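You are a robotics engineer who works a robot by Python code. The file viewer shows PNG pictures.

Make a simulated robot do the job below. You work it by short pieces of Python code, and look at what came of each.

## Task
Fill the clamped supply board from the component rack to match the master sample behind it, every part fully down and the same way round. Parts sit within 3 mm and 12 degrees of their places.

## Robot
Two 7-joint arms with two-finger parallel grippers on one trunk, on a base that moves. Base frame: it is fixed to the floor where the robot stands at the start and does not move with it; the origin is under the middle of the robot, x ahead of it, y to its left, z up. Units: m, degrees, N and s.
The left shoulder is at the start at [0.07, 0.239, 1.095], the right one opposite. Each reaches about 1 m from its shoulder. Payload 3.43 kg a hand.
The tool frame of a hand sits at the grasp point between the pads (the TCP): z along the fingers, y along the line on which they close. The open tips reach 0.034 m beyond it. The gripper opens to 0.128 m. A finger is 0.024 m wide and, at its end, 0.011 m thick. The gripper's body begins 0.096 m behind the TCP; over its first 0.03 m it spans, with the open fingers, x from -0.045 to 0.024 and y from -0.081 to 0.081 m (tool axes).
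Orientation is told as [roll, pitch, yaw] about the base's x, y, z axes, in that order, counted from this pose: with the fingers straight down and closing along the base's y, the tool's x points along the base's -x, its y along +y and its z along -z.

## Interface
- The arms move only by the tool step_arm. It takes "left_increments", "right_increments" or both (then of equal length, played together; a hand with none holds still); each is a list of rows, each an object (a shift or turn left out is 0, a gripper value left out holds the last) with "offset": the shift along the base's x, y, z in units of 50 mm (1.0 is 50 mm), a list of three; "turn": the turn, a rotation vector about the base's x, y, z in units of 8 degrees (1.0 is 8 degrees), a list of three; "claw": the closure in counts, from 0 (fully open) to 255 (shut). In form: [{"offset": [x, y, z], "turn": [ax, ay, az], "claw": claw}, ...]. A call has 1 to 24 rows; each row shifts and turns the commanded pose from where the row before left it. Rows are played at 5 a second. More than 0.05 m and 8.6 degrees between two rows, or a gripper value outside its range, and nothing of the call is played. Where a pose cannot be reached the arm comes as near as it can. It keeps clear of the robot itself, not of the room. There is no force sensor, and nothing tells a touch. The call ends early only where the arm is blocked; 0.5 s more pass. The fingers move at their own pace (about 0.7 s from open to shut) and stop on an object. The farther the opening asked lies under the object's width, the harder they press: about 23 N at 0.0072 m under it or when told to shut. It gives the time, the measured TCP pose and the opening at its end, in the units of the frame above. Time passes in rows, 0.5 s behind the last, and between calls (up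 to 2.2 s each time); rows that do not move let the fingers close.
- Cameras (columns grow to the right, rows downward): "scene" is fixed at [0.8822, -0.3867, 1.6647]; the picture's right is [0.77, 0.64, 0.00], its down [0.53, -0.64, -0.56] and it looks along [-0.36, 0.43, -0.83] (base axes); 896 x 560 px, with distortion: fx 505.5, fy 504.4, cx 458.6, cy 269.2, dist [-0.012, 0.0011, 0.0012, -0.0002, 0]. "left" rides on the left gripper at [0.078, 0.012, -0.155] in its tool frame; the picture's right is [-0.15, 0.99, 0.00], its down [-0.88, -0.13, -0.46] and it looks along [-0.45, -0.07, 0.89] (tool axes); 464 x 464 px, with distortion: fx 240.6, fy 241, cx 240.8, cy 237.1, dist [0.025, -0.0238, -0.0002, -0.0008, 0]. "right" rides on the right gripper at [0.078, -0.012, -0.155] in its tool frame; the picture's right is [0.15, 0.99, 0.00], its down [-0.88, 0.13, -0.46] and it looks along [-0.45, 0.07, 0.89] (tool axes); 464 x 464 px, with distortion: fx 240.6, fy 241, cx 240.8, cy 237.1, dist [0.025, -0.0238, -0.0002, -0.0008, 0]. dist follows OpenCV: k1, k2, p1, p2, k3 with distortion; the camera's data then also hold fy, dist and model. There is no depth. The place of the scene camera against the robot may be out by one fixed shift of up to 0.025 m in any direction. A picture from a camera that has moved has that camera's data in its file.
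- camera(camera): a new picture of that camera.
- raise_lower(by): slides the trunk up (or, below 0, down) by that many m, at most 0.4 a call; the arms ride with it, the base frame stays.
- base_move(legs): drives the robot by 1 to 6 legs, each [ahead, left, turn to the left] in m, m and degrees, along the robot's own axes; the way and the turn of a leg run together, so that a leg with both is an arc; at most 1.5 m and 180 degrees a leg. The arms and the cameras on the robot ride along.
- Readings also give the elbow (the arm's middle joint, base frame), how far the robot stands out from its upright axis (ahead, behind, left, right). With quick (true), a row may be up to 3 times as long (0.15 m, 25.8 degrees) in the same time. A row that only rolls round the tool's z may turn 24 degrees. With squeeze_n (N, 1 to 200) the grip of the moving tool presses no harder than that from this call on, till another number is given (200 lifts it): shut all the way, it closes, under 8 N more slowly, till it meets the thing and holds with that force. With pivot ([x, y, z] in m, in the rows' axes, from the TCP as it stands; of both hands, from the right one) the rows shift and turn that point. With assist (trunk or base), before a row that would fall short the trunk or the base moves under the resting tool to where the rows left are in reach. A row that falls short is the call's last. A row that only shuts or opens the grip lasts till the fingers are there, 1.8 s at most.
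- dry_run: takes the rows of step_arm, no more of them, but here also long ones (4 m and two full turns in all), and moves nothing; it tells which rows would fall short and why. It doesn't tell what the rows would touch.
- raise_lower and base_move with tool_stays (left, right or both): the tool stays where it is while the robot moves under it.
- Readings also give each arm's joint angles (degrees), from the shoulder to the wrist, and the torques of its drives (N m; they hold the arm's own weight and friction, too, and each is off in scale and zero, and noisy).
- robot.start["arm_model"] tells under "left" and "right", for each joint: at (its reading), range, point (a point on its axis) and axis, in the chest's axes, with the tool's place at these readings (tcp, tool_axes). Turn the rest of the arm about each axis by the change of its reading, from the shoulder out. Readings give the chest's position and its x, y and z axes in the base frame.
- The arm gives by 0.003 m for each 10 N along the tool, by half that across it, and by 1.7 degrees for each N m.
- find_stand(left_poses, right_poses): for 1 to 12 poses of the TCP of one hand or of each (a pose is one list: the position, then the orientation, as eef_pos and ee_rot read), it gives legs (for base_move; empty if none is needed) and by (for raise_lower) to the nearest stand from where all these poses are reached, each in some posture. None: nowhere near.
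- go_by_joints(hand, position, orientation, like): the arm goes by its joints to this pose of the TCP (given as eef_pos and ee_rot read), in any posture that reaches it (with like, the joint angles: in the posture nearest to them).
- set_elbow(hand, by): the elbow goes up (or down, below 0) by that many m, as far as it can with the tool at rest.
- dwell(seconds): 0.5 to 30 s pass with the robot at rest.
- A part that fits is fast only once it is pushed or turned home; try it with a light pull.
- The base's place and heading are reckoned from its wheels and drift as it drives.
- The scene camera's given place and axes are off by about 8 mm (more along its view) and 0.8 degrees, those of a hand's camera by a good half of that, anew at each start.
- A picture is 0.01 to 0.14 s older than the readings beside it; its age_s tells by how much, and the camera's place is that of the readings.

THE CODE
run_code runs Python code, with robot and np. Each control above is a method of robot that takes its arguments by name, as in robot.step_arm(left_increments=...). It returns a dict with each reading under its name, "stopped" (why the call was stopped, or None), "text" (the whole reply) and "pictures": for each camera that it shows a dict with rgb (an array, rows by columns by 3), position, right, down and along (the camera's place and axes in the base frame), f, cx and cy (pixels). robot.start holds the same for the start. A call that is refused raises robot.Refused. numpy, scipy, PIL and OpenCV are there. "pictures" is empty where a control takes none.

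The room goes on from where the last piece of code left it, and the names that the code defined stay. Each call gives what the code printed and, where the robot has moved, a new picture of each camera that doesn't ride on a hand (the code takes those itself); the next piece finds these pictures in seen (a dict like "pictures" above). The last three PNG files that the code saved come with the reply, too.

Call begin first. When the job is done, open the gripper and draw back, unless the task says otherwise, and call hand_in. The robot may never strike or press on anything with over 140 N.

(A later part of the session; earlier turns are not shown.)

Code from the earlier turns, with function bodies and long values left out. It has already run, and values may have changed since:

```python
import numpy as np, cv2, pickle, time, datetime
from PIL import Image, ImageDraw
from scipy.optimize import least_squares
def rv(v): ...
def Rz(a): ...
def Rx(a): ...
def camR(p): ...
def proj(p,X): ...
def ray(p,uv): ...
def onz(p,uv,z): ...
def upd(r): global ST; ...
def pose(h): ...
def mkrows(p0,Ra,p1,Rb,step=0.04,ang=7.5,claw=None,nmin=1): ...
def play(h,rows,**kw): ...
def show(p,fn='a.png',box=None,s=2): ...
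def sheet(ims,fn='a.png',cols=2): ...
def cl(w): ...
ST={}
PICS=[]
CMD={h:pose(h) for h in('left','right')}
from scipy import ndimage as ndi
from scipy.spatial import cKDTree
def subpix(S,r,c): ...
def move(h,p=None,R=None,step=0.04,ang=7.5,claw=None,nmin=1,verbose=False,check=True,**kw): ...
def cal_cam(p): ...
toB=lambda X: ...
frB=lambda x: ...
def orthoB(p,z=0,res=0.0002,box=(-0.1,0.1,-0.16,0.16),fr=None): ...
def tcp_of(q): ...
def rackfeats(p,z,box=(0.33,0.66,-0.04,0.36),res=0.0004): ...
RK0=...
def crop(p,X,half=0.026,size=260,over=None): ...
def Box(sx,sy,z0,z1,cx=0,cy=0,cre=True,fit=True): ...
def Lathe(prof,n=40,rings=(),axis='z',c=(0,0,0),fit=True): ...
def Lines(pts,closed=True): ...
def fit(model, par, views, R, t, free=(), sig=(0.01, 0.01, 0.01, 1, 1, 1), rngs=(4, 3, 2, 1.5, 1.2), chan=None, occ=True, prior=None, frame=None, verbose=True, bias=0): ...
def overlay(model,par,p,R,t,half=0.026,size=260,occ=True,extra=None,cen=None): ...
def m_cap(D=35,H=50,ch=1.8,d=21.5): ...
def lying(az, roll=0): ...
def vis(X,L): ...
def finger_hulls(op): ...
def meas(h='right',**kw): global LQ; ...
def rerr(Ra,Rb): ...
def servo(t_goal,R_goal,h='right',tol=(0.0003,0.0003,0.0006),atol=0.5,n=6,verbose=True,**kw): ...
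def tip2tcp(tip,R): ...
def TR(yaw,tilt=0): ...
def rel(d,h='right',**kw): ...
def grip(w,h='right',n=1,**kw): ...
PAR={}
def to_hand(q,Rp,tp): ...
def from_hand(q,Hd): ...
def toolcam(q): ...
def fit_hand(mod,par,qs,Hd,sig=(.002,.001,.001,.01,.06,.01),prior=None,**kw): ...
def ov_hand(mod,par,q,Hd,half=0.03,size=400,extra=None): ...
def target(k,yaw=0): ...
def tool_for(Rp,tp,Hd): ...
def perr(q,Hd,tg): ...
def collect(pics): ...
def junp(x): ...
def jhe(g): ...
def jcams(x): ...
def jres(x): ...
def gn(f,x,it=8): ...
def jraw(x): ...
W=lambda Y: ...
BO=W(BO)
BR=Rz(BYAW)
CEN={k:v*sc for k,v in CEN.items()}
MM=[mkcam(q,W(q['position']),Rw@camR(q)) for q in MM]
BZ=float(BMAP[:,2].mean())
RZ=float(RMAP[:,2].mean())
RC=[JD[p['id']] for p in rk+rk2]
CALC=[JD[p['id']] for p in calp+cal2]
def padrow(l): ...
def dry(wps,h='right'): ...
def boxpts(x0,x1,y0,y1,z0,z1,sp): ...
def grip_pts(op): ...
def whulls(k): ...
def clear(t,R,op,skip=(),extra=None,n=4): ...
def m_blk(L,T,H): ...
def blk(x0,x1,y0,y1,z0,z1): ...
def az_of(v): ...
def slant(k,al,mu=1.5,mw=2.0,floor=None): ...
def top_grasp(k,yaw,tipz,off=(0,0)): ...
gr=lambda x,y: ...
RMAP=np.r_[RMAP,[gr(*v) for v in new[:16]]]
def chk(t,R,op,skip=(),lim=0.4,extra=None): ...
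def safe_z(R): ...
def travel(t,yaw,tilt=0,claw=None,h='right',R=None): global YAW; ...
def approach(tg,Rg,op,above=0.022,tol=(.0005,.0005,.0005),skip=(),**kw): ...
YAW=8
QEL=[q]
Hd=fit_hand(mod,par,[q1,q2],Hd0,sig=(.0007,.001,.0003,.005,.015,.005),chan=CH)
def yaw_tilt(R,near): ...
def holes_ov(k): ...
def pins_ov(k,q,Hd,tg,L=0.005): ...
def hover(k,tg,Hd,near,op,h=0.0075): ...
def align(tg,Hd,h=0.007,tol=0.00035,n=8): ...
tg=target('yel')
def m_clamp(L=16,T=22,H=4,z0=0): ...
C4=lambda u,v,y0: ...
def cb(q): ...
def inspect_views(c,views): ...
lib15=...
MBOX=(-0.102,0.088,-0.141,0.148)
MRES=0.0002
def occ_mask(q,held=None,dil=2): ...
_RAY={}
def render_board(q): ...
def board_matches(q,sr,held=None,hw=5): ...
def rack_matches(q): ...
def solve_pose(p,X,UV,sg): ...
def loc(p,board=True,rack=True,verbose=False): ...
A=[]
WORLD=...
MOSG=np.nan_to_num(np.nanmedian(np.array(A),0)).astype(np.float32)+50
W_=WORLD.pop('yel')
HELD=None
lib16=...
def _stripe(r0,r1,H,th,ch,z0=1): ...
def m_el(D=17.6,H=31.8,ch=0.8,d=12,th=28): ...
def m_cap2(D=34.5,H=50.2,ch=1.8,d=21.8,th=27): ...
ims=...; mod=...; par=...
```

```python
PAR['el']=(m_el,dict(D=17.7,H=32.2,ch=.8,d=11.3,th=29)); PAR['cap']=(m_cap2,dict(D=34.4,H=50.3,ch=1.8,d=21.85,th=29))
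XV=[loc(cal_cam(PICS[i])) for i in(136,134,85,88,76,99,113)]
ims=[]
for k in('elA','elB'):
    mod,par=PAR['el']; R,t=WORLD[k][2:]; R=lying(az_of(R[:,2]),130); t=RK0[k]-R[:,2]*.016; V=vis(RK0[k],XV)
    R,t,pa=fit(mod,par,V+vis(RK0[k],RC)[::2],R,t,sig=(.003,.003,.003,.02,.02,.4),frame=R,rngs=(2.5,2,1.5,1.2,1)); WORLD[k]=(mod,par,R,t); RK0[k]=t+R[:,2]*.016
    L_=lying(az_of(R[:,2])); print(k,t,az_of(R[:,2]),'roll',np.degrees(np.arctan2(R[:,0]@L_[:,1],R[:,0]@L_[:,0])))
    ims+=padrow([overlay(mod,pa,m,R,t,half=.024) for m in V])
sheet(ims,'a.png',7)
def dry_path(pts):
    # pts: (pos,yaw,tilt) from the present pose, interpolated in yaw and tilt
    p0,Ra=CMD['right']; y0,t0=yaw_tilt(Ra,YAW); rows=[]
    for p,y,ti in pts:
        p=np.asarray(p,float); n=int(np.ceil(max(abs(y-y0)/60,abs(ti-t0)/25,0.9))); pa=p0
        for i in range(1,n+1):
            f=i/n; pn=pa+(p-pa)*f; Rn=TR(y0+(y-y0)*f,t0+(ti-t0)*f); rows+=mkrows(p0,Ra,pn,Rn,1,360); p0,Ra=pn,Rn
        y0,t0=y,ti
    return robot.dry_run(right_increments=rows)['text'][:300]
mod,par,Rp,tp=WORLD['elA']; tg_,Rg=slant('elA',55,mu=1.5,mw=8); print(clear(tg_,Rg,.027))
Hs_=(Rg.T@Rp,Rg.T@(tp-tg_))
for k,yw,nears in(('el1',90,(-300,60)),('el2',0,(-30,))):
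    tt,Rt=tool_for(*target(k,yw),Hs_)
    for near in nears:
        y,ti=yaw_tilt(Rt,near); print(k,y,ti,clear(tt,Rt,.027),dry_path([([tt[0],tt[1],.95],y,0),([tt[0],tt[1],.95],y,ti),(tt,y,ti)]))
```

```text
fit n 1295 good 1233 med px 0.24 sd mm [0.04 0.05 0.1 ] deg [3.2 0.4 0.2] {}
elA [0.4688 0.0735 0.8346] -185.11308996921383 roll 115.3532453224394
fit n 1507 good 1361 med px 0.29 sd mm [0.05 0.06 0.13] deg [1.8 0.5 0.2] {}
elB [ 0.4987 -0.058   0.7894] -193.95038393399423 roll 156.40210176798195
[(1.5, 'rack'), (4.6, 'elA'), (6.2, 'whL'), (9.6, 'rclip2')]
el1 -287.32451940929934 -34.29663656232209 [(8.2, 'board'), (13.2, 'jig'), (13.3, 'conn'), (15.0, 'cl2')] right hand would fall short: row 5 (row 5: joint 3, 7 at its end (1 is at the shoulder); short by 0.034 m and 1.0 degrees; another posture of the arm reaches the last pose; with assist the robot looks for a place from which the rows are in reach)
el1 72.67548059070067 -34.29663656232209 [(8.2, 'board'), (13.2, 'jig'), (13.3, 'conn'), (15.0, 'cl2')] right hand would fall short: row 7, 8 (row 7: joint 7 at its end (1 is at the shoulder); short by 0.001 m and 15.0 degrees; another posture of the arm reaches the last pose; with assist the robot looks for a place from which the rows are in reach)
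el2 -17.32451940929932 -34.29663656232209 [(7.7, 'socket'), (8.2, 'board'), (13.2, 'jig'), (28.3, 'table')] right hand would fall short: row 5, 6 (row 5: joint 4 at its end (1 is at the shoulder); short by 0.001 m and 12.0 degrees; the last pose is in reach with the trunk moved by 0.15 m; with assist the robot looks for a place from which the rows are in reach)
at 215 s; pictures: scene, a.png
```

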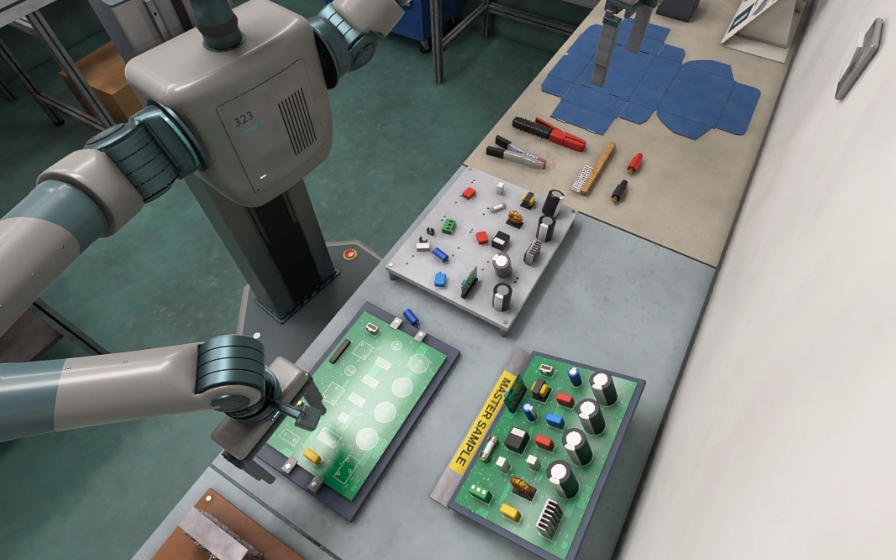

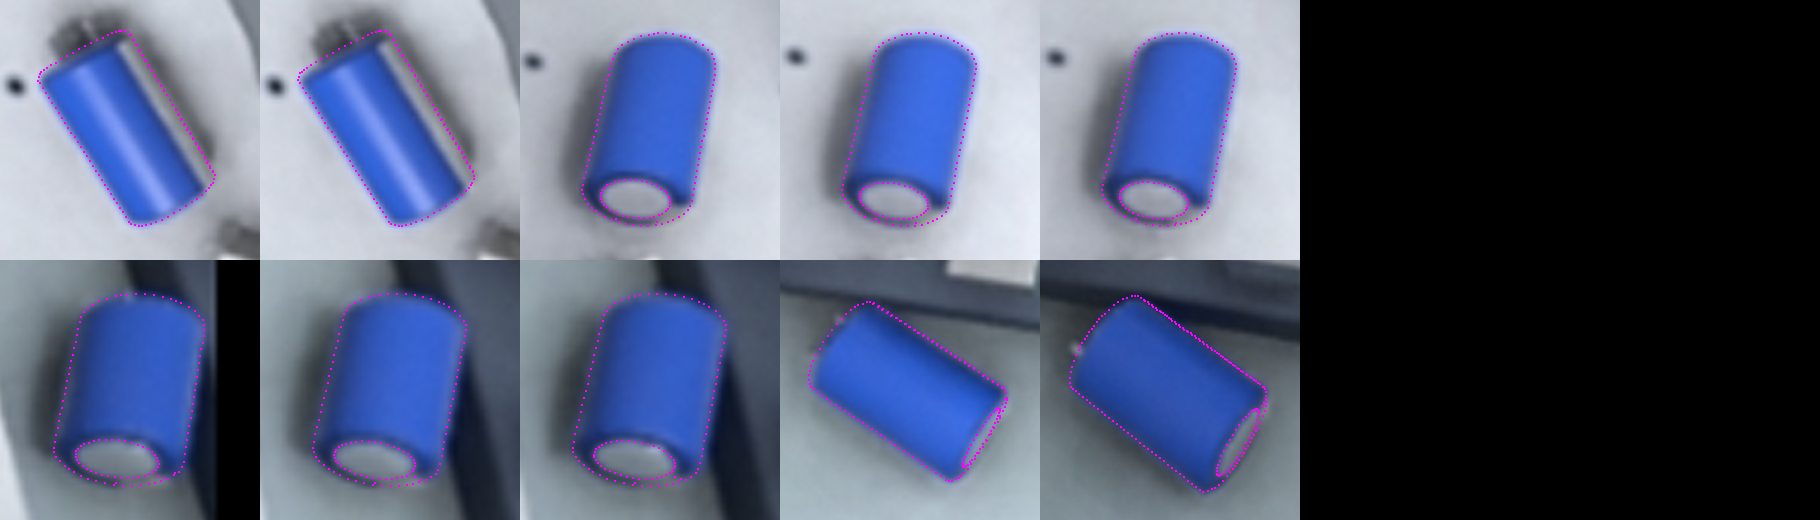

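```python
lib17=r'''
AM=robot.start['arm_model']
def fk(h,q,dz=0):
    m=AM[h]; R=np.eye(3); t=np.zeros(3); pts=[]
    for a,p,d in zip(m['axis'],m['point'],np.radians(np.array(q)-m['at'])):
        a=np.array(a)/np.linalg.norm(a); p=np.array(p); pts.append(R@p+t); Ri=rv(a*d); t=R@(p-Ri@p)+t; R=R@Ri
    C=np.array(ST['chest axes']).T; c=np.array(ST['chest position'])+[0,0,dz]
    return C@(R@m['tcp']+t)+c,C@R@np.array(m['tool_axes']).T,np.array(pts)@C.T+c
def ik(h,t,R,q0,dz=0,w=0.02):
    rg=np.array(AM[h]['range']); mid=rg.mean(1); hf=(rg[:,1]-rg[:,0])/2
    def f(q):
        p,Rr,_=fk(h,q,dz); return np.r_[(p-t)*1e3,rerr(Rr,R)*3,w*100*((q-mid)/hf)**6]
    s=least_squares(f,np.clip(q0,rg[:,0]+1,rg[:,1]-1),bounds=(rg[:,0],rg[:,1])); q=s.x
    return q.round(1),round(float(np.abs(s.fun[:6]).max()),1),round(float(np.minimum(q-rg[:,0],rg[:,1]-q).min()),1),fk(h,q,dz)[2][3].round(2)
def stripe_angle(views,R,t,r=7.2,H=32.3,blue=True,plot=None):
    a=np.radians(np.arange(0,360,2.)); out=[]
    for p in views:
        if (p['position']-(t+R[:,2]*H*1e-3))@R[:,2]<0.05: continue
        uv=proj(p,np.c_[r*np.cos(a),r*np.sin(a),np.full(len(a),H)]*1e-3@R.T+t).astype(np.float32)
        c=cv2.remap(p['rgb'].astype(np.float32),uv[None,:,0],uv[None,:,1],cv2.INTER_CUBIC)[0]
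        s=c[:,0]/(c[:,2]+5) if blue else c.mean(1); out.append(s)
    s=np.mean(out,0); sm=ndi.uniform_filter1d(s,27,mode='wrap'); k=sm.argmax(); s=np.roll(s,90-k); base=np.median(s); h=(s[82:99].mean()+base)/2
    i=90
    while s[i]>h and i>1: i-=1
    j=90
    while s[j]>h and j<178: j+=1
    lo=i+(h-s[i])/(s[i+1]-s[i]); hi=j-(h-s[j])/(s[j-1]-s[j]); ang=((lo+hi)/2-90+k)*2
    return (ang+180)%360-180,(hi-lo)*2
'''
open('lib17.py','w').write(lib17); exec(lib17)
print(ST['right_joint angles'],fk('right',ST['right_joint angles'])[0],ST['right_eef_pos'])
for k in('elA','elB'):
    mod,par,R,t=WORLD[k]; L_=lying(az_of(R[:,2]))
    for p in vis(RK0[k],XV):
        try: print(k,p['id'],np.round(stripe_angle([p],L_,t),1))
        except Exception as e: pass
for k,near,y in(('el1',1,-300),('el1',1,60),('el2',1,-30)):
    for ti in(-35,-25):
        Rt=TR(y,ti); tt=tip2tcp(frB(CEN[k])+[0,0,.015],Rt)
        for dz in(0,.1,.2):
            print(k,y,ti,dz,*ik('right',tt,Rt,[100,45,-105,115,-70,70,np.clip(-115-y,-165,165)],dz))
```

```text
[115.0, 61.5, -116.9, 116.5, -81.6, 80.7, 43.3] [ 0.517  -0.362   0.8928] [0.5202, -0.3621, 0.8915]
numpy/_core/fromnumeric.py:3860: RuntimeWarning: Mean of empty slice.
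  return _methods._mean(a, axis=axis, dtype=dtype,
numpy/_core/_methods.py:144: RuntimeWarning: invalid value encountered in scalar divide
  ret = ret.dtype.type(ret / rcount)
elA 85 [131.5 135.7]
elA 88 [139.4 115.8]
elA 76 [134.9 126.5]
elB 85 [142.   93.6]
elB 88 [136.3 103.2]
elB 76 [137. 106.]
elB 113 [120.  134.9]
el1 -300 -35 0 [ 123.2   41.9 -147.   126.4  -71.7   14.   172. ] 21.9 0.0 [ 0.36 -0.51  1.25]
el1 -300 -35 0.1 [  15.8   21.   -14.1  129.7 -130.9  102.6  162.4] 0.0 9.6 [ 0.21 -0.39  0.82]
el1 -300 -35 0.2 [   5.9   17.1  -12.4  120.6 -138.5   92.   148.5] 0.0 23.0 [ 0.14 -0.36  0.89]
el1 -300 -25 0 [ 126.1   33.7 -147.   123.5  -63.6   21.6  172. ] 21.6 0.0 [ 0.38 -0.46  1.29]
el1 -300 -25 0.1 [ 111.7   33.4 -147.   117.6  -72.    16.2  172. ] 27.3 0.0 [ 0.42 -0.46  1.3 ]
el1 -300 -25 0.2 [  13.    19.4  -21.3  119.8 -141.9   99.7  157.3] 0.0 14.7 [ 0.19 -0.37  0.9 ]
el1 60 -35 0 [ 100.9   53.6 -115.1  134.8 -114.6   42.2 -149.5] 0.0 9.2 [ 0.35 -0.57  1.13]
el1 60 -35 0.1 [  86.    52.1 -115.1  129.7 -130.6   39.1 -146.3] 0.0 14.3 [ 0.35 -0.56  1.16]
el1 60 -35 0.2 [  70.8   49.8 -111.7  120.6 -141.2   35.2 -147.1] 0.0 22.8 [ 0.35 -0.55  1.18]
el1 60 -25 0 [ 101.8   47.9 -111.4  131.7 -104.2   52.8 -152.1] 0.0 12.3 [ 0.38 -0.54  1.15]
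el1 60 -25 0.1 [  90.9   45.9 -116.2  127.8 -119.6   47.6 -148. ] 0.0 16.2 [ 0.39 -0.53  1.18]
el1 60 -25 0.2 [  78.9   43.4 -117.4  119.8 -131.4   42.9 -146.6] 0.0 24.2 [ 0.39 -0.51  1.22]
el2 -30 -35 0 [ 106.9   26.9 -122.2  144.  -117.8   93.6  -30.6] 5.0 0.0 [ 0.45 -0.41  1.19]
el2 -30 -35 0.1 [  90.7   27.5 -126.3  140.4 -136.4   98.   -29.1] 0.0 3.6 [ 0.46 -0.41  1.18]
el2 -30 -35 0.2 [  76.7   28.  -127.5  130.3 -149.4   96.7  -32.5] 0.0 13.7 [ 0.44 -0.42  1.19]
el2 -30 -25 0 [ 104.5   36.1 -114.7  142.3 -112.9   89.2  -42.4] 0.1 1.7 [ 0.42 -0.47  1.17]
el2 -30 -25 0.1 [  88.5   35.9 -116.6  137.9 -129.1   91.4  -42. ] 0.0 6.1 [ 0.43 -0.47  1.17]
el2 -30 -25 0.2 [  74.3   35.7 -117.   129.2 -142.5   89.5  -44.8] 0.0 14.8 [ 0.42 -0.47  1.18]
at 215 s; pictures: none, as the robot has not moved
```

```python
def trunk(by):
    b={h:pose(h)[0] for h in CMD}; z0=ST['chest position'][2]; r=upd(robot.raise_lower(by=by))
    for h in CMD: CMD[h]=(CMD[h][0]+[0,0,ST['chest position'][2]-z0],CMD[h][1]); print(h,pose(h)[0],CMD[h][0])
    print(r['stopped'],ST['chest position'])
trunk(0.15)
for k in('elA','elB'):
    mod,par,R,t=WORLD[k]; WORLD[k]=(mod,par,lying(az_of(R[:,2]),135),t)
mod,par,Rp,tp=WORLD['elA']; tg_,Rg=slant('elA',55,mu=1.7,mw=7); chk(tg_,Rg,.028)
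move('right',[CMD['right'][0][0],CMD['right'][0][1],0.96])
travel(tg_,az_of(Rp[:,2]),55,claw=cl(.028)); print(ST['right_joint angles'],ST['right_elbow'])
q,t,R=approach(tg_,Rg,.028,above=0.025)
print(stripe_angle([q],Rp,tp))
overlay(mod,par,q,Rp,tp,0.035,600).save('a.png'); show(q,'b.png')
```

```text
left [0.5552 0.493  1.2739] [0.5544 0.4935 1.2753]
right [ 0.5211 -0.363   1.0407] [ 0.5204 -0.3601  1.041 ]
None [0.0049, -0.0003, 1.2452]
clear [(1.7, 'rack'), (5.1, 'elA'), (6.9, 'whL'), (10.7, 'rclip1')]
[90.3, -16.1, -120.9, 128.3, -134.0, 115.9, 153.1] [0.4753, -0.0921, 1.231]
servo 1 err mm [-0.01 -0.44  0.1 ] deg [ 0.27 -0.2  -0.14] (50, 6) 0.08
servo 1 err mm [0.35 0.47 0.03] deg [ 0.21 -0.19 -0.16] (46, 8) 0.08
servo 1 err mm [-0.37 -0.29  0.49] deg [ 0.25 -0.17 -0.19] (45, 8) 0.09
(np.float64(28.688522338867188), np.float32(68.54324))
at 227 s; pictures: scene, a.png, b.png
```

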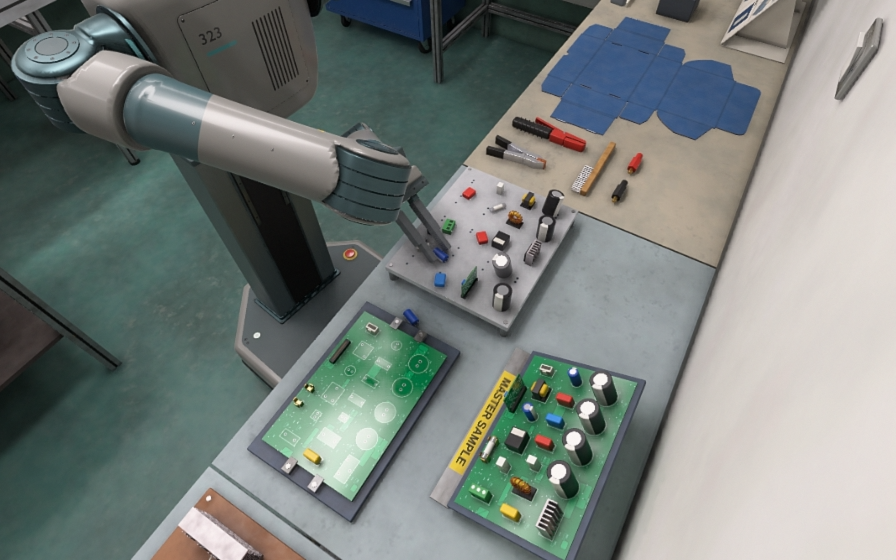

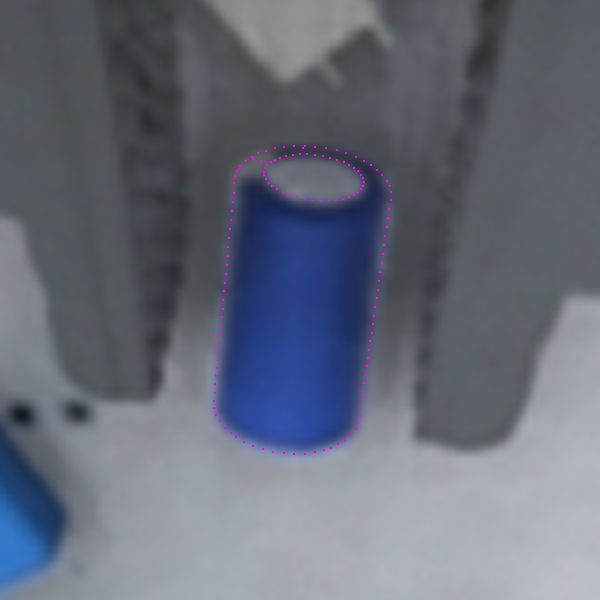

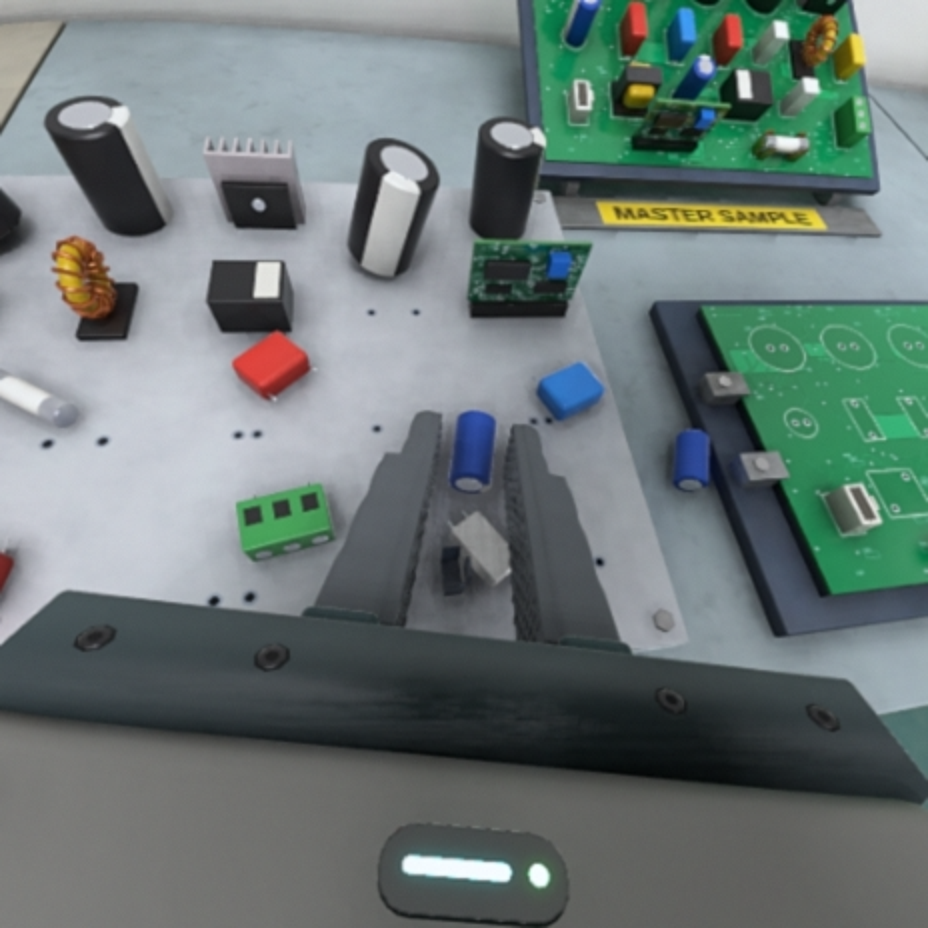

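```python
print(grip(0))
q1,t,R=meas(); Hd0=to_hand(q1,Rp,tp); ims=[ov_hand(mod,par,q1,Hd0)]; del WORLD['elA']
rel([0,0,0.03],step=0.005); HELD=(mod,par,Hd0); q2,t,R=meas(); print(ST['right_opening']); ims.append(ov_hand(mod,par,q2,Hd0))
tg=target('el1',90); tt,Rt=tool_for(*tg,Hd0); y,ti=yaw_tilt(Rt,53); print(y,ti,clear(tt,Rt,.028))
sheet(ims,'a.png',4)
travel([0.52,-0.13,0.95],-60,0)
travel(tt,y,ti,R=Rt); print(ST['right_joint angles'])
move('right',tt+[0,0,0.03]); q3,t,R=meas(rack=False); ims.append(ov_hand(mod,par,q3,Hd0)); ims.append(crop(q3,from_hand(q3,Hd0)[1]+[0,0,.016],.03,400))
sheet(ims,'a.png',4); show(q3,'b.png')
```

```text
0.0168
0.0168
53.341717294139904 -35.23062293936336 [(6.5, 'board'), (11.0, 'cl2'), (11.2, 'conn'), (11.5, 'jig')]
[82.7, 55.7, -101.3, 136.6, -127.0, 51.5, -142.1]
at 244 s; pictures: scene, a.png, b.png
```

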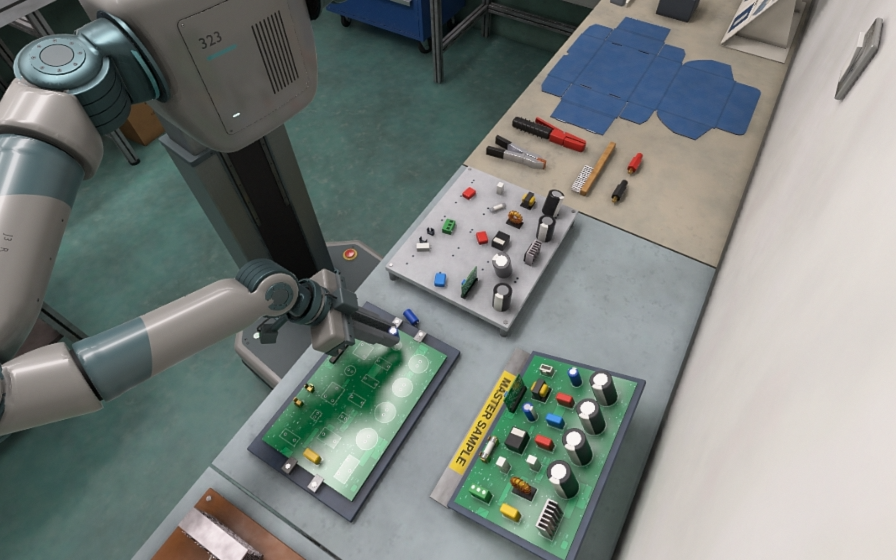

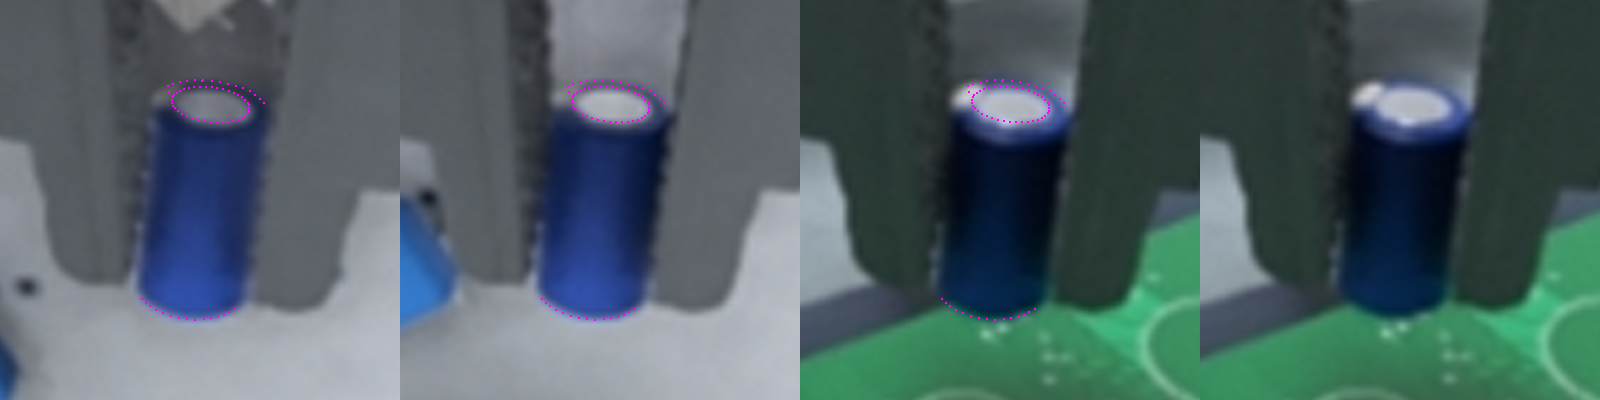

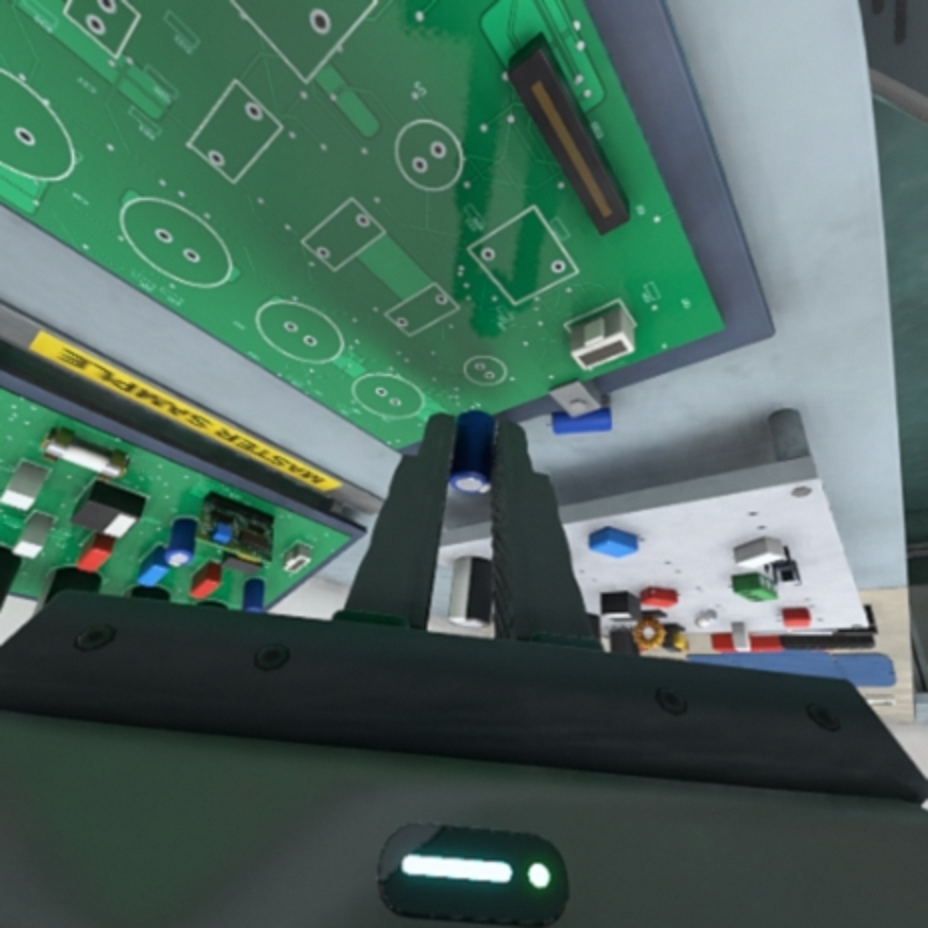

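```python
Hd=fit_hand(mod,par,[q1,q2,q3],Hd0,sig=(.0007,.001,.0003,.002,.01,.002))
Rq,tq=from_hand(q3,Hd)
for r_ in(6.6,7.2,7.8): print(r_,stripe_angle([q3],Rq,tq,r=r_,blue=False),stripe_angle([q3],Rq,tq,r=r_))
print('master',[np.round(stripe_angle([m],*target('el2'),blue=False),1) for m in vis(target('el2')[1],MM)])
a=np.radians(np.arange(0,360,2.)); rs=np.arange(4,11,0.1)
P=np.stack([np.outer(rs,np.cos(a-np.pi)),np.outer(rs,np.sin(a-np.pi)),np.full((len(rs),len(a)),32.4)],-1)*1e-3@Rq.T+tq; uv=proj(q3,P).astype(np.float32)
un=Image.fromarray(cv2.remap(q3['rgb'],uv[...,0],uv[...,1],cv2.INTER_CUBIC)).resize((900,350)); d=ImageDraw.Draw(un)
for k in(-29,0,29): d.line([450+k*2.5,0,450+k*2.5,350],fill='red')
sec=[(np.array([[r_*np.cos(np.radians(s_)),r_*np.sin(np.radians(s_)),32.4] for s_ in(-29,29) for r_ in np.arange(5.6,9,.4)])*1e-3@Rq.T+tq,(255,0,0))]
sheet([un,crop(q3,tq+Rq[:,2]*.03,.013,700,sec)],'a.png')
```

```text
fit n 216 good 204 med px 0.22 sd mm [0.15 0.12 0.27] deg [0.1 0.4 0.1] {}
  in hand: moved mm [-0.24 -0.13  0.23] deg [ 0.  -0.9 -0. ]  t [ 5.54  0.18 46.68]
6.6 (np.float64(33.04022216796875), np.float32(56.112442)) (np.float64(31.487442016601562), np.float32(62.092407))
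7.2 (np.float64(33.135284423828125), np.float32(58.30429)) (np.float64(31.019775390625), np.float32(66.436935))
7.8 (np.float64(33.63128662109375), np.float32(60.666214)) (np.float64(31.31866455078125), np.float32(68.4346))
master [array([-1. , 59.2]), array([-0.4, 60.7]), array([-1.2, 58.5]), array([-1.6, 60.8]), array([-1.1, 57.9]), array([-0.8, 60. ])]
at 244 s; pictures: a.png
```

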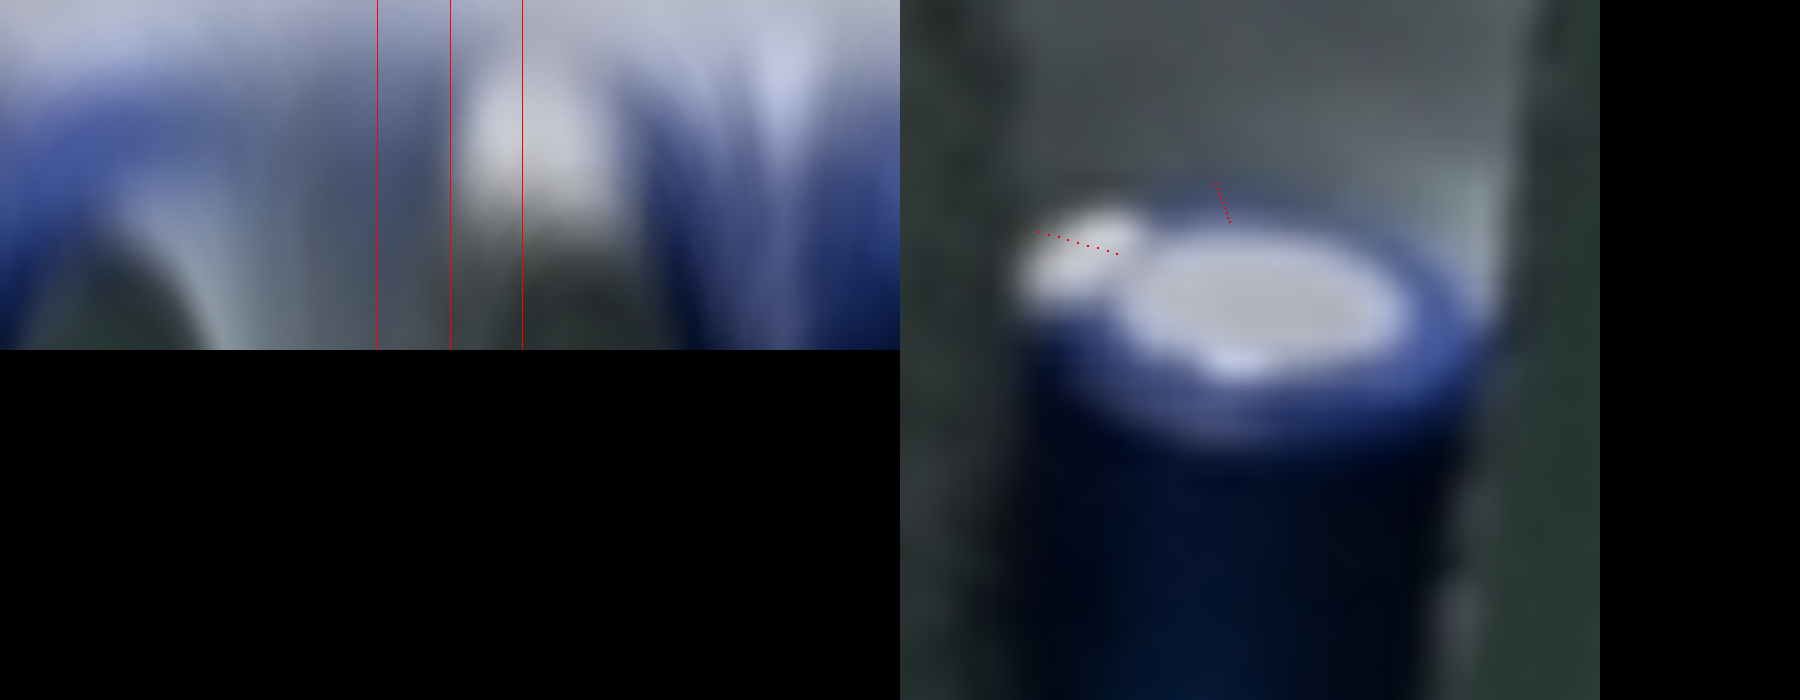

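```python
Hd=(Hd[0]@Rz(30),Hd[1]); HELD=(mod,par,Hd)
tt,Rt=tool_for(*tg,Hd); print(yaw_tilt(Rt,23),clear(tt,Rt,.028)); YAW=23
move('right',tt+[0,0,0.022],Rt); print(ST['right_joint angles'])
q,t,R=servo(tt+[0,0,0.018],Rt,tol=(.001,.001,.001),n=2,rack=False)
def m_eltop(d=11.3,H=32.3): return [Lines([(d/2*np.cos(a),d/2*np.sin(a),H) for a in np.arange(24)*np.pi/12])]
Ht=fit_hand(m_eltop,dict(d=11.3,H=32.3),[q,q3],Hd,sig=(.001,.001,.0001,1e-4,1e-4,1e-4),occ=False,rngs=(1.5,1.2,1))
print(stripe_angle([q],*from_hand(q,Ht),blue=False),stripe_angle([q],*from_hand(q,Ht)))
q=align(tg,Hd); print(perr(q,Hd,tg))
ov_hand(mod,par,q,Hd,size=700,extra=holes_ov('el1')+pins_ov('el1',q,Hd,tg)).save('a.png')
```

```text
(np.float64(23.341528126006992), np.float64(-34.36042284690523)) [(5.6, 'cl2'), (6.7, 'board'), (11.7, 'jig'), (13.7, 'cl2b')]
[62.2, 45.4, -94.6, 138.1, -154.6, 78.3, -105.9]
servo 1 err mm [0.2  0.24 0.05] deg [ 0.07 -0.14 -0.14] (172, 0) 0.11
fit n 48 good 48 med px 0.20 sd mm [0.11 0.15 0.1 ] deg [0. 0. 0.] {}
  in hand: moved mm [0.33 0.13 0.  ] deg [ 0. -0. -0.]  t [ 5.87  0.3  46.68]
(np.float64(-3.1776275634765625), np.float32(58.92108)) (np.float64(-4.754486083984375), np.float32(74.21141))
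servo 8 err mm [-0.65  1.    0.63] deg [ 0.05 -0.15 -0.17] (165, 0) 0.12
(array([ 0.374 , -1.0427,  6.3045]), array([-0.033 ,  0.1591,  0.1711]))
at 251 s; pictures: scene, a.png
```

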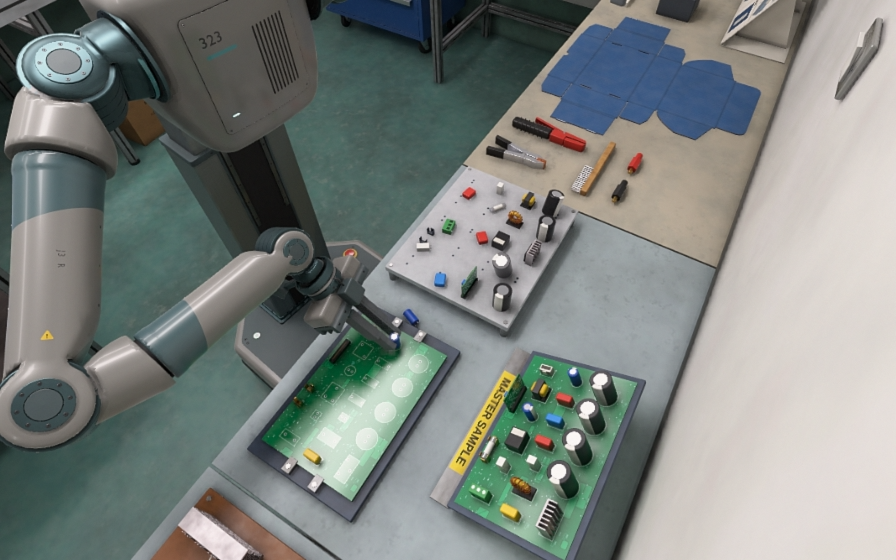

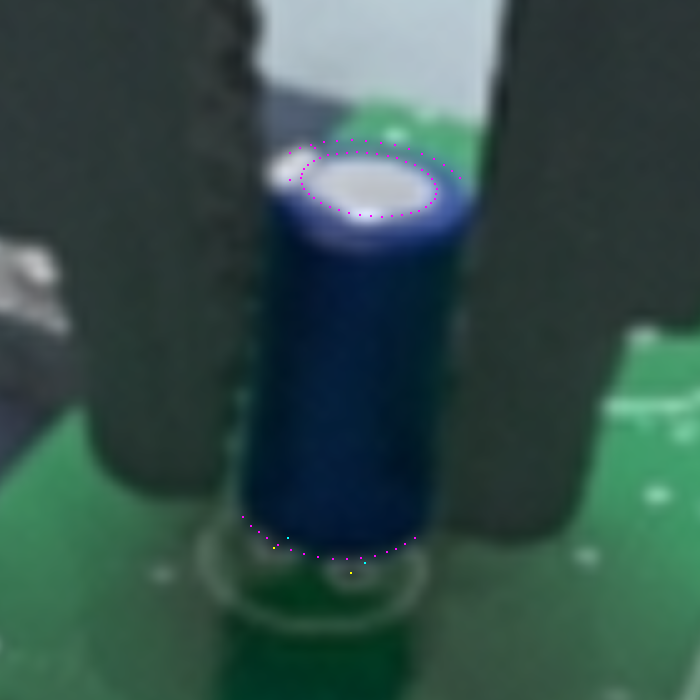

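```python
L=[p for p in PICS if 'loc' in p][-11:]
prev=None
for p in L:
    t=tcp_of(p['loc'])[0]; c=p['cmd'][0]
    if prev is not None: print('dcmd',((c-prev[1])*1e3).round(2),'dtrue',((t-prev[0])*1e3).round(2),'true-cmd',((t-c)*1e3).round(2),p['q'])
    prev=(t,c)
print()
for i in range(5):
    move('right',check=False); q,t,R=meas(rack=False); print('zero row',((t-CMD['right'][0])*1e3).round(2),ST['right_joint angles'],ST['chest position'])
```

```text
dcmd [-0.19  2.92 -4.53] dtrue [-0.39  2.68 -4.58] true-cmd [-0.01 -3.15  0.48] [61.7, 45.1, -94.6, 137.5, -154.8, 77.8, -105.8]
dcmd [ 0.    0.   -9.89] dtrue [-0.75  0.63 -9.85] true-cmd [-0.76 -2.52  0.52] [60.6, 44.9, -95.1, 136.7, -156.1, 77.1, -105.8]
dcmd [ 0.95 -0.4  -1.1 ] dtrue [ 1.94  0.08 -1.26] true-cmd [ 0.23 -2.05  0.36] [60.7, 44.8, -95.1, 136.3, -156.0, 76.8, -105.9]
dcmd [-0.74 -0.36  0.12] dtrue [-0.1  -0.32 -0.45] true-cmd [ 0.87 -2.01 -0.21] [60.6, 44.9, -95.1, 136.3, -156.2, 76.8, -105.9]
dcmd [-0.67 -0.11  0.46] dtrue [-0.85 -0.86  0.89] true-cmd [ 0.69 -2.76  0.21] [60.6, 45.1, -95.1, 136.5, -156.1, 76.8, -105.9]
dcmd [-0.03  0.53 -0.21] dtrue [ 0.03 -0.04  0.13] true-cmd [ 0.75 -3.33  0.55] [60.6, 45.1, -95.1, 136.5, -156.1, 76.8, -105.9]
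dcmd [-0.06  0.56 -0.31] dtrue [ 0.06 -0.03  0.02] true-cmd [ 0.86 -3.92  0.88] [60.6, 45.1, -95.1, 136.5, -156.1, 76.9, -105.9]
dcmd [-0.1   0.58 -0.32] dtrue [-0.08  1.68 -0.45] true-cmd [ 0.88 -2.82  0.75] [60.6, 44.8, -95.1, 136.4, -156.2, 77.0, -105.8]
dcmd [-0.04 -0.68  0.02] dtrue [ 0.11  0.13 -0.22] true-cmd [ 1.03 -2.01  0.52] [60.6, 44.8, -95.1, 136.4, -156.2, 77.0, -105.8]
dcmd [-0.12 -0.78  0.18] dtrue [ 0.49 -2.03 -0.4 ] true-cmd [ 1.64 -3.27 -0.05] [60.6, 45.1, -95.1, 136.3, -156.1, 76.6, -106.0]

zero row [ 1.92 -3.38  0.01] [60.6, 45.1, -95.1, 136.3, -156.1, 76.6, -106.0] [0.0026, 0.0002, 1.2387]
zero row [ 1.94 -3.41  0.05] [60.6, 45.1, -95.1, 136.3, -156.1, 76.6, -106.0] [0.0026, 0.0002, 1.2387]
zero row [ 1.94 -3.41  0.05] [60.6, 45.1, -95.1, 136.3, -156.1, 76.6, -106.0] [0.0026, 0.0002, 1.2387]
zero row [ 1.91 -3.39  0.02] [60.6, 45.1, -95.1, 136.3, -156.1, 76.6, -106.0] [0.0026, 0.0002, 1.2387]
zero row [ 1.91 -3.38  0.  ] [60.6, 45.1, -95.1, 136.3, -156.1, 76.6, -106.0] [0.0026, 0.0002, 1.2387]
at 253 s; pictures: scene
```

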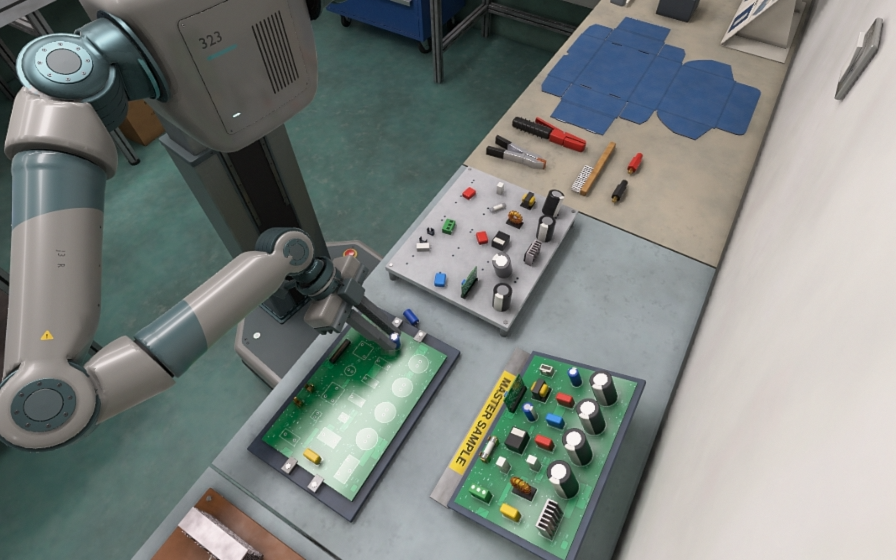

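```python
def bob(dc=(0,0,0),up=0.004,n=2,h='right'):
    p0,Ra=CMD[h]; p1=p0+np.asarray(dc,float); pu=p1+[0,0,up]
    rows=mkrows(p0,Ra,pu,Ra)+[{}]+mkrows(pu,Ra,p1,Ra,nmin=n); r=play(h,rows); CMD[h]=(p1,Ra)
    if r['stopped']: raise RuntimeError('stopped')
rel([0,0,0.002],check=False)
for up_,n_ in((0.004,2),(0.008,4)):
    for i in range(5):
        bob(up=up_,n=n_); q,t,R=meas(rack=False); print(up_,((t-CMD['right'][0])*1e3).round(2),perr(q,Hd,tg)[0].round(2))
```

```text
0.004 [ 0.63 -2.85  0.65] [-0.55 -0.48  9.02]
0.004 [ 1.25 -1.99  1.07] [0.17 0.29 9.43]
0.004 [ 0.96 -2.72  0.62] [-0.22 -0.42  8.98]
0.004 [ 0.53 -3.54  1.66] [-0.74 -1.14 10.03]
0.004 [ 1.02 -2.82  0.89] [-0.12 -0.54  9.27]
0.008 [ 0.09 -2.97  1.09] [-1.11 -0.54  9.46]
0.008 [ 0.54 -3.68  0.47] [-0.76 -1.29  8.83]
0.008 [ 0.34 -3.32  1.08] [-0.9  -0.91  9.45]
0.008 [ 0.81 -2.89  0.57] [-0.4  -0.57  8.92]
0.008 [ 1.5  -2.96 -0.23] [ 0.28 -0.73  8.13]
at 267 s; pictures: scene
```

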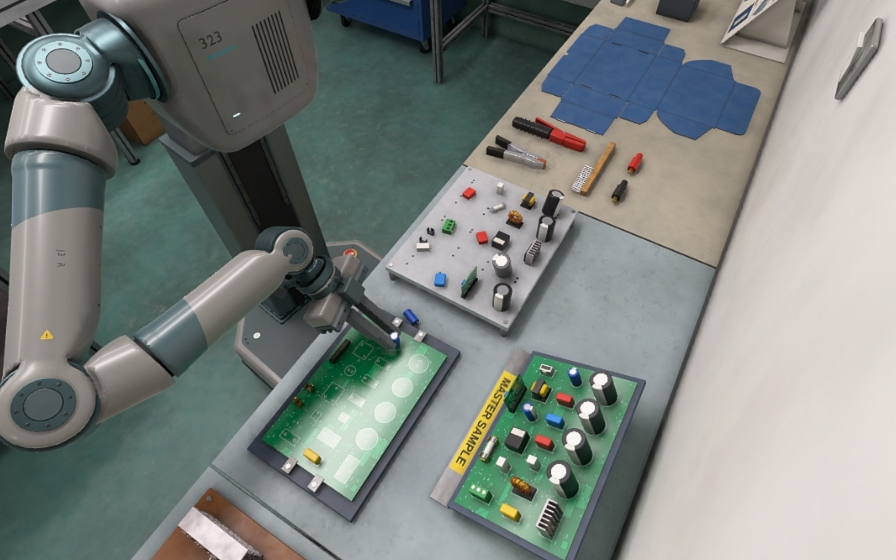

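```python
lib18=r'''
def set_cmd(goal,OFFS,bobbing=False):
    c=goal-np.mean(OFFS,0)
    if bobbing: bob(c-CMD['right'][0],up=0.003)
    else: move('right',c,check=False,step=0.003)
    q,t,R=meas(rack=False); return q,t-CMD['right'][0]
def insert(k,tg,Hd,pin=5.0,push=1.6,tol=0.5,tries=6,ims=None,enter_only=False):
    tt,Rt=tool_for(*tg,Hd); Z=np.array([0,0,1e-3]); mod,par=HELD[:2]
    q,t,R=meas(rack=False); ea=rerr(Rt,R)
    if np.abs(ea).max()>0.4: move('right',R=rv(np.radians(ea))@CMD['right'][1],check=False); q,t,R=meas(rack=False)
    O=[t-CMD['right'][0]]
    q,o=set_cmd(tt+Z*(pin+4),O); O.append(o); q,o=set_cmd(tt+Z*(pin+3),O,True); O.append(o); q,o=set_cmd(tt+Z*(pin+1.8),O,True); O.append(o)
    for i in range(tries):
        e,ea=perr(q,Hd,tg)
        if np.abs(e[:2]).max()<tol: break
        q,o=set_cmd(tt+Z*(pin+1.8),O[-6:],True); O.append(o)
    O=O[-6:]; m=np.mean(O,0)
    def log(s):
        e,ea=perr(q,Hd,tg); print(s,'err',e.round(2),'deg',ea.round(1),'lag',((o-m)*1e3).round(1),q['nfeat'][0],'tq',ST['right_joint torques'][:4])
        if ims is not None: ims.append(ov_hand(mod,par,q,Hd,size=380,half=max(0.03,par.get('H',20)*0.0008)))
        return e
    log('above')
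    q,o=set_cmd(tt+Z*(pin-2.2),O); e=log('enter')
    if e[2]>pin-1.0:
        q,o=set_cmd(tt+Z*(pin-3.2),O); e=log('enter')
        if e[2]>pin-1.0: print('NOT IN'); return False
    if enter_only: return True
    q,o=set_cmd(tt+Z*0.3,O); e=log('down')
    if e[2]>2.2: print('STUCK'); return False
    q,o=set_cmd(tt-Z*push,O); e=log('push')
    return True
def release(k,tg,op,name=None,up=0.04):
    global HELD
    rel([0,0,0.0008],check=False); grip(op); WORLD[name or k]=(*HELD[:2],*tg); HELD=None
    rel([0,0,up],step=0.01)
'''
open('lib18.py','w').write(lib18); exec(lib18)
Hd=(Hd[0]@Rz(-2),Hd[1]+[0.00015,0.00006,0]); HELD=(mod,par,Hd)
ims=[]; ok=insert('el1',tg,Hd,ims=ims); sheet(ims,'a.png',5)
```

```text
above err [0.16 0.37 7.38] deg [ 0.2 -0.3 -0.3] lag [-0.1  0.2  0.3] 161 tq [16.09, 6.57, 5.6, 5.61]
enter err [0.32 0.22 3.59] deg [ 0.2 -0.2 -0.3] lag [0.1 0.2 0.7] 161 tq [15.87, 6.57, 5.36, 5.56]
down err [0.5  0.45 0.62] deg [ 0.2 -0.2 -0.4] lag [0.2 0.5 0.2] 155 tq [16.15, 7.28, 5.85, 5.32]
push err [ 0.54  0.39 -0.17] deg [ 0.3 -0.3 -0.3] lag [0.2 0.3 1.3] 156 tq [15.24, 7.91, 5.17, 5.86]
at 272 s; pictures: scene, a.png
```

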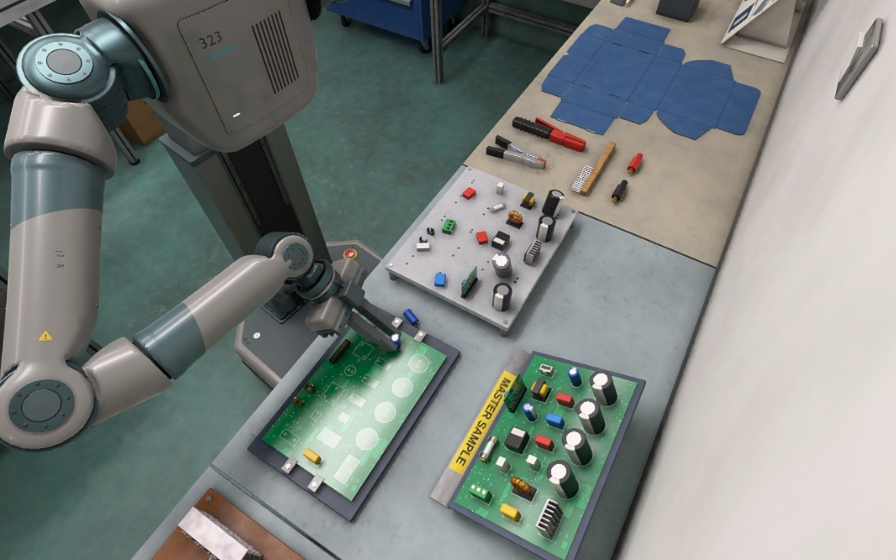

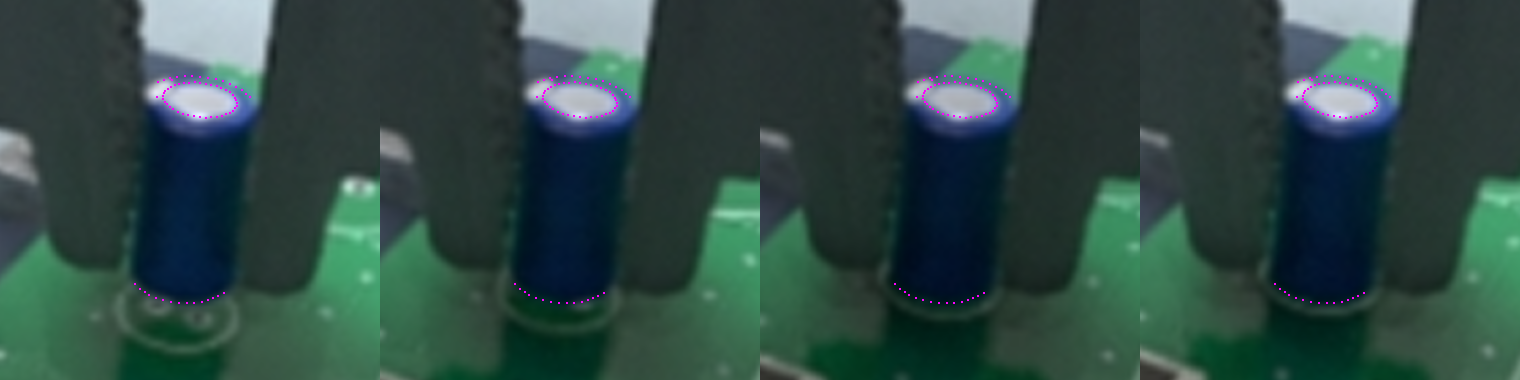

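```python
release('el1',tg,.029)
V=inspect_views(tg[1]+[-0.01,0.02,0],[(8,0,0.895),(-82,0,0.895),(-82,-25,0.895)])
R,t,_=fit(mod,par,V,*tg,sig=(.003,.003,.003,.05,.05,.001),rngs=(2.5,2,1.5,1.2)); print(BR.T@(t-tg[1])*1e3,BR.T@rerr(R,tg[0]),[np.round(stripe_angle([q],R,t,blue=False),1) for q in V])
ims=[overlay(mod,par,q,*tg,0.03,500) for q in V]+[overlay(mod,par,q,*WORLD['elB'][2:],0.04,500) for q in V]; sheet(ims,'a.png',3)
def m_jig(x0=-120,x1=104,y0=-162,y1=168,z1=-10,z0=-20): return [Box(x1-x0,y1-y0,z0,z1,(x0+x1)/2,(y0+y1)/2)]
_,_,pj=fit(m_jig,dict(x0=-120,x1=105,y0=-166,y1=174,z1=-11,z0=-20),CALC[::2]+V+XV[5:],BR,BO,free=('x0','x1','y0','y1','z1','z0'),sig=(1e-5,)*3+(1e-5,)*3,rngs=(6,4,3,2,1.5))
print(toB(WORLD['elB'][3])*1e3,toB(RK0['elB'])*1e3)
sheet([overlay(m_jig,pj,q,BR,BO,0.06,600,cen=RK0['elB']) for q in V],'b.png',3)
```

```text
fit n 347 good 340 med px 0.17 sd mm [0.11 0.13 0.18] deg [0.3 0.2 0.1] {}
[-0.1292  0.1272 -0.3157] [0.7994 0.0283 0.0099] [array([ 3.8, 60.3]), array([ 5.2, 59.7]), array([ 4.9, 60. ])]
fit n 10640 good 8496 med px 0.12 sd mm [0.01 0.01 0.01] deg [0. 0. 0.] {'x0': -116.81, 'x1': 102.8, 'y0': -165.86, 'y1': 173.56, 'z1': -9.11, 'z0': -18.98}
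[ -4.3313 181.9795 -10.7099] [-19.1682 187.9672 -10.8227]
at 286 s; pictures: scene, a.png, b.png
```

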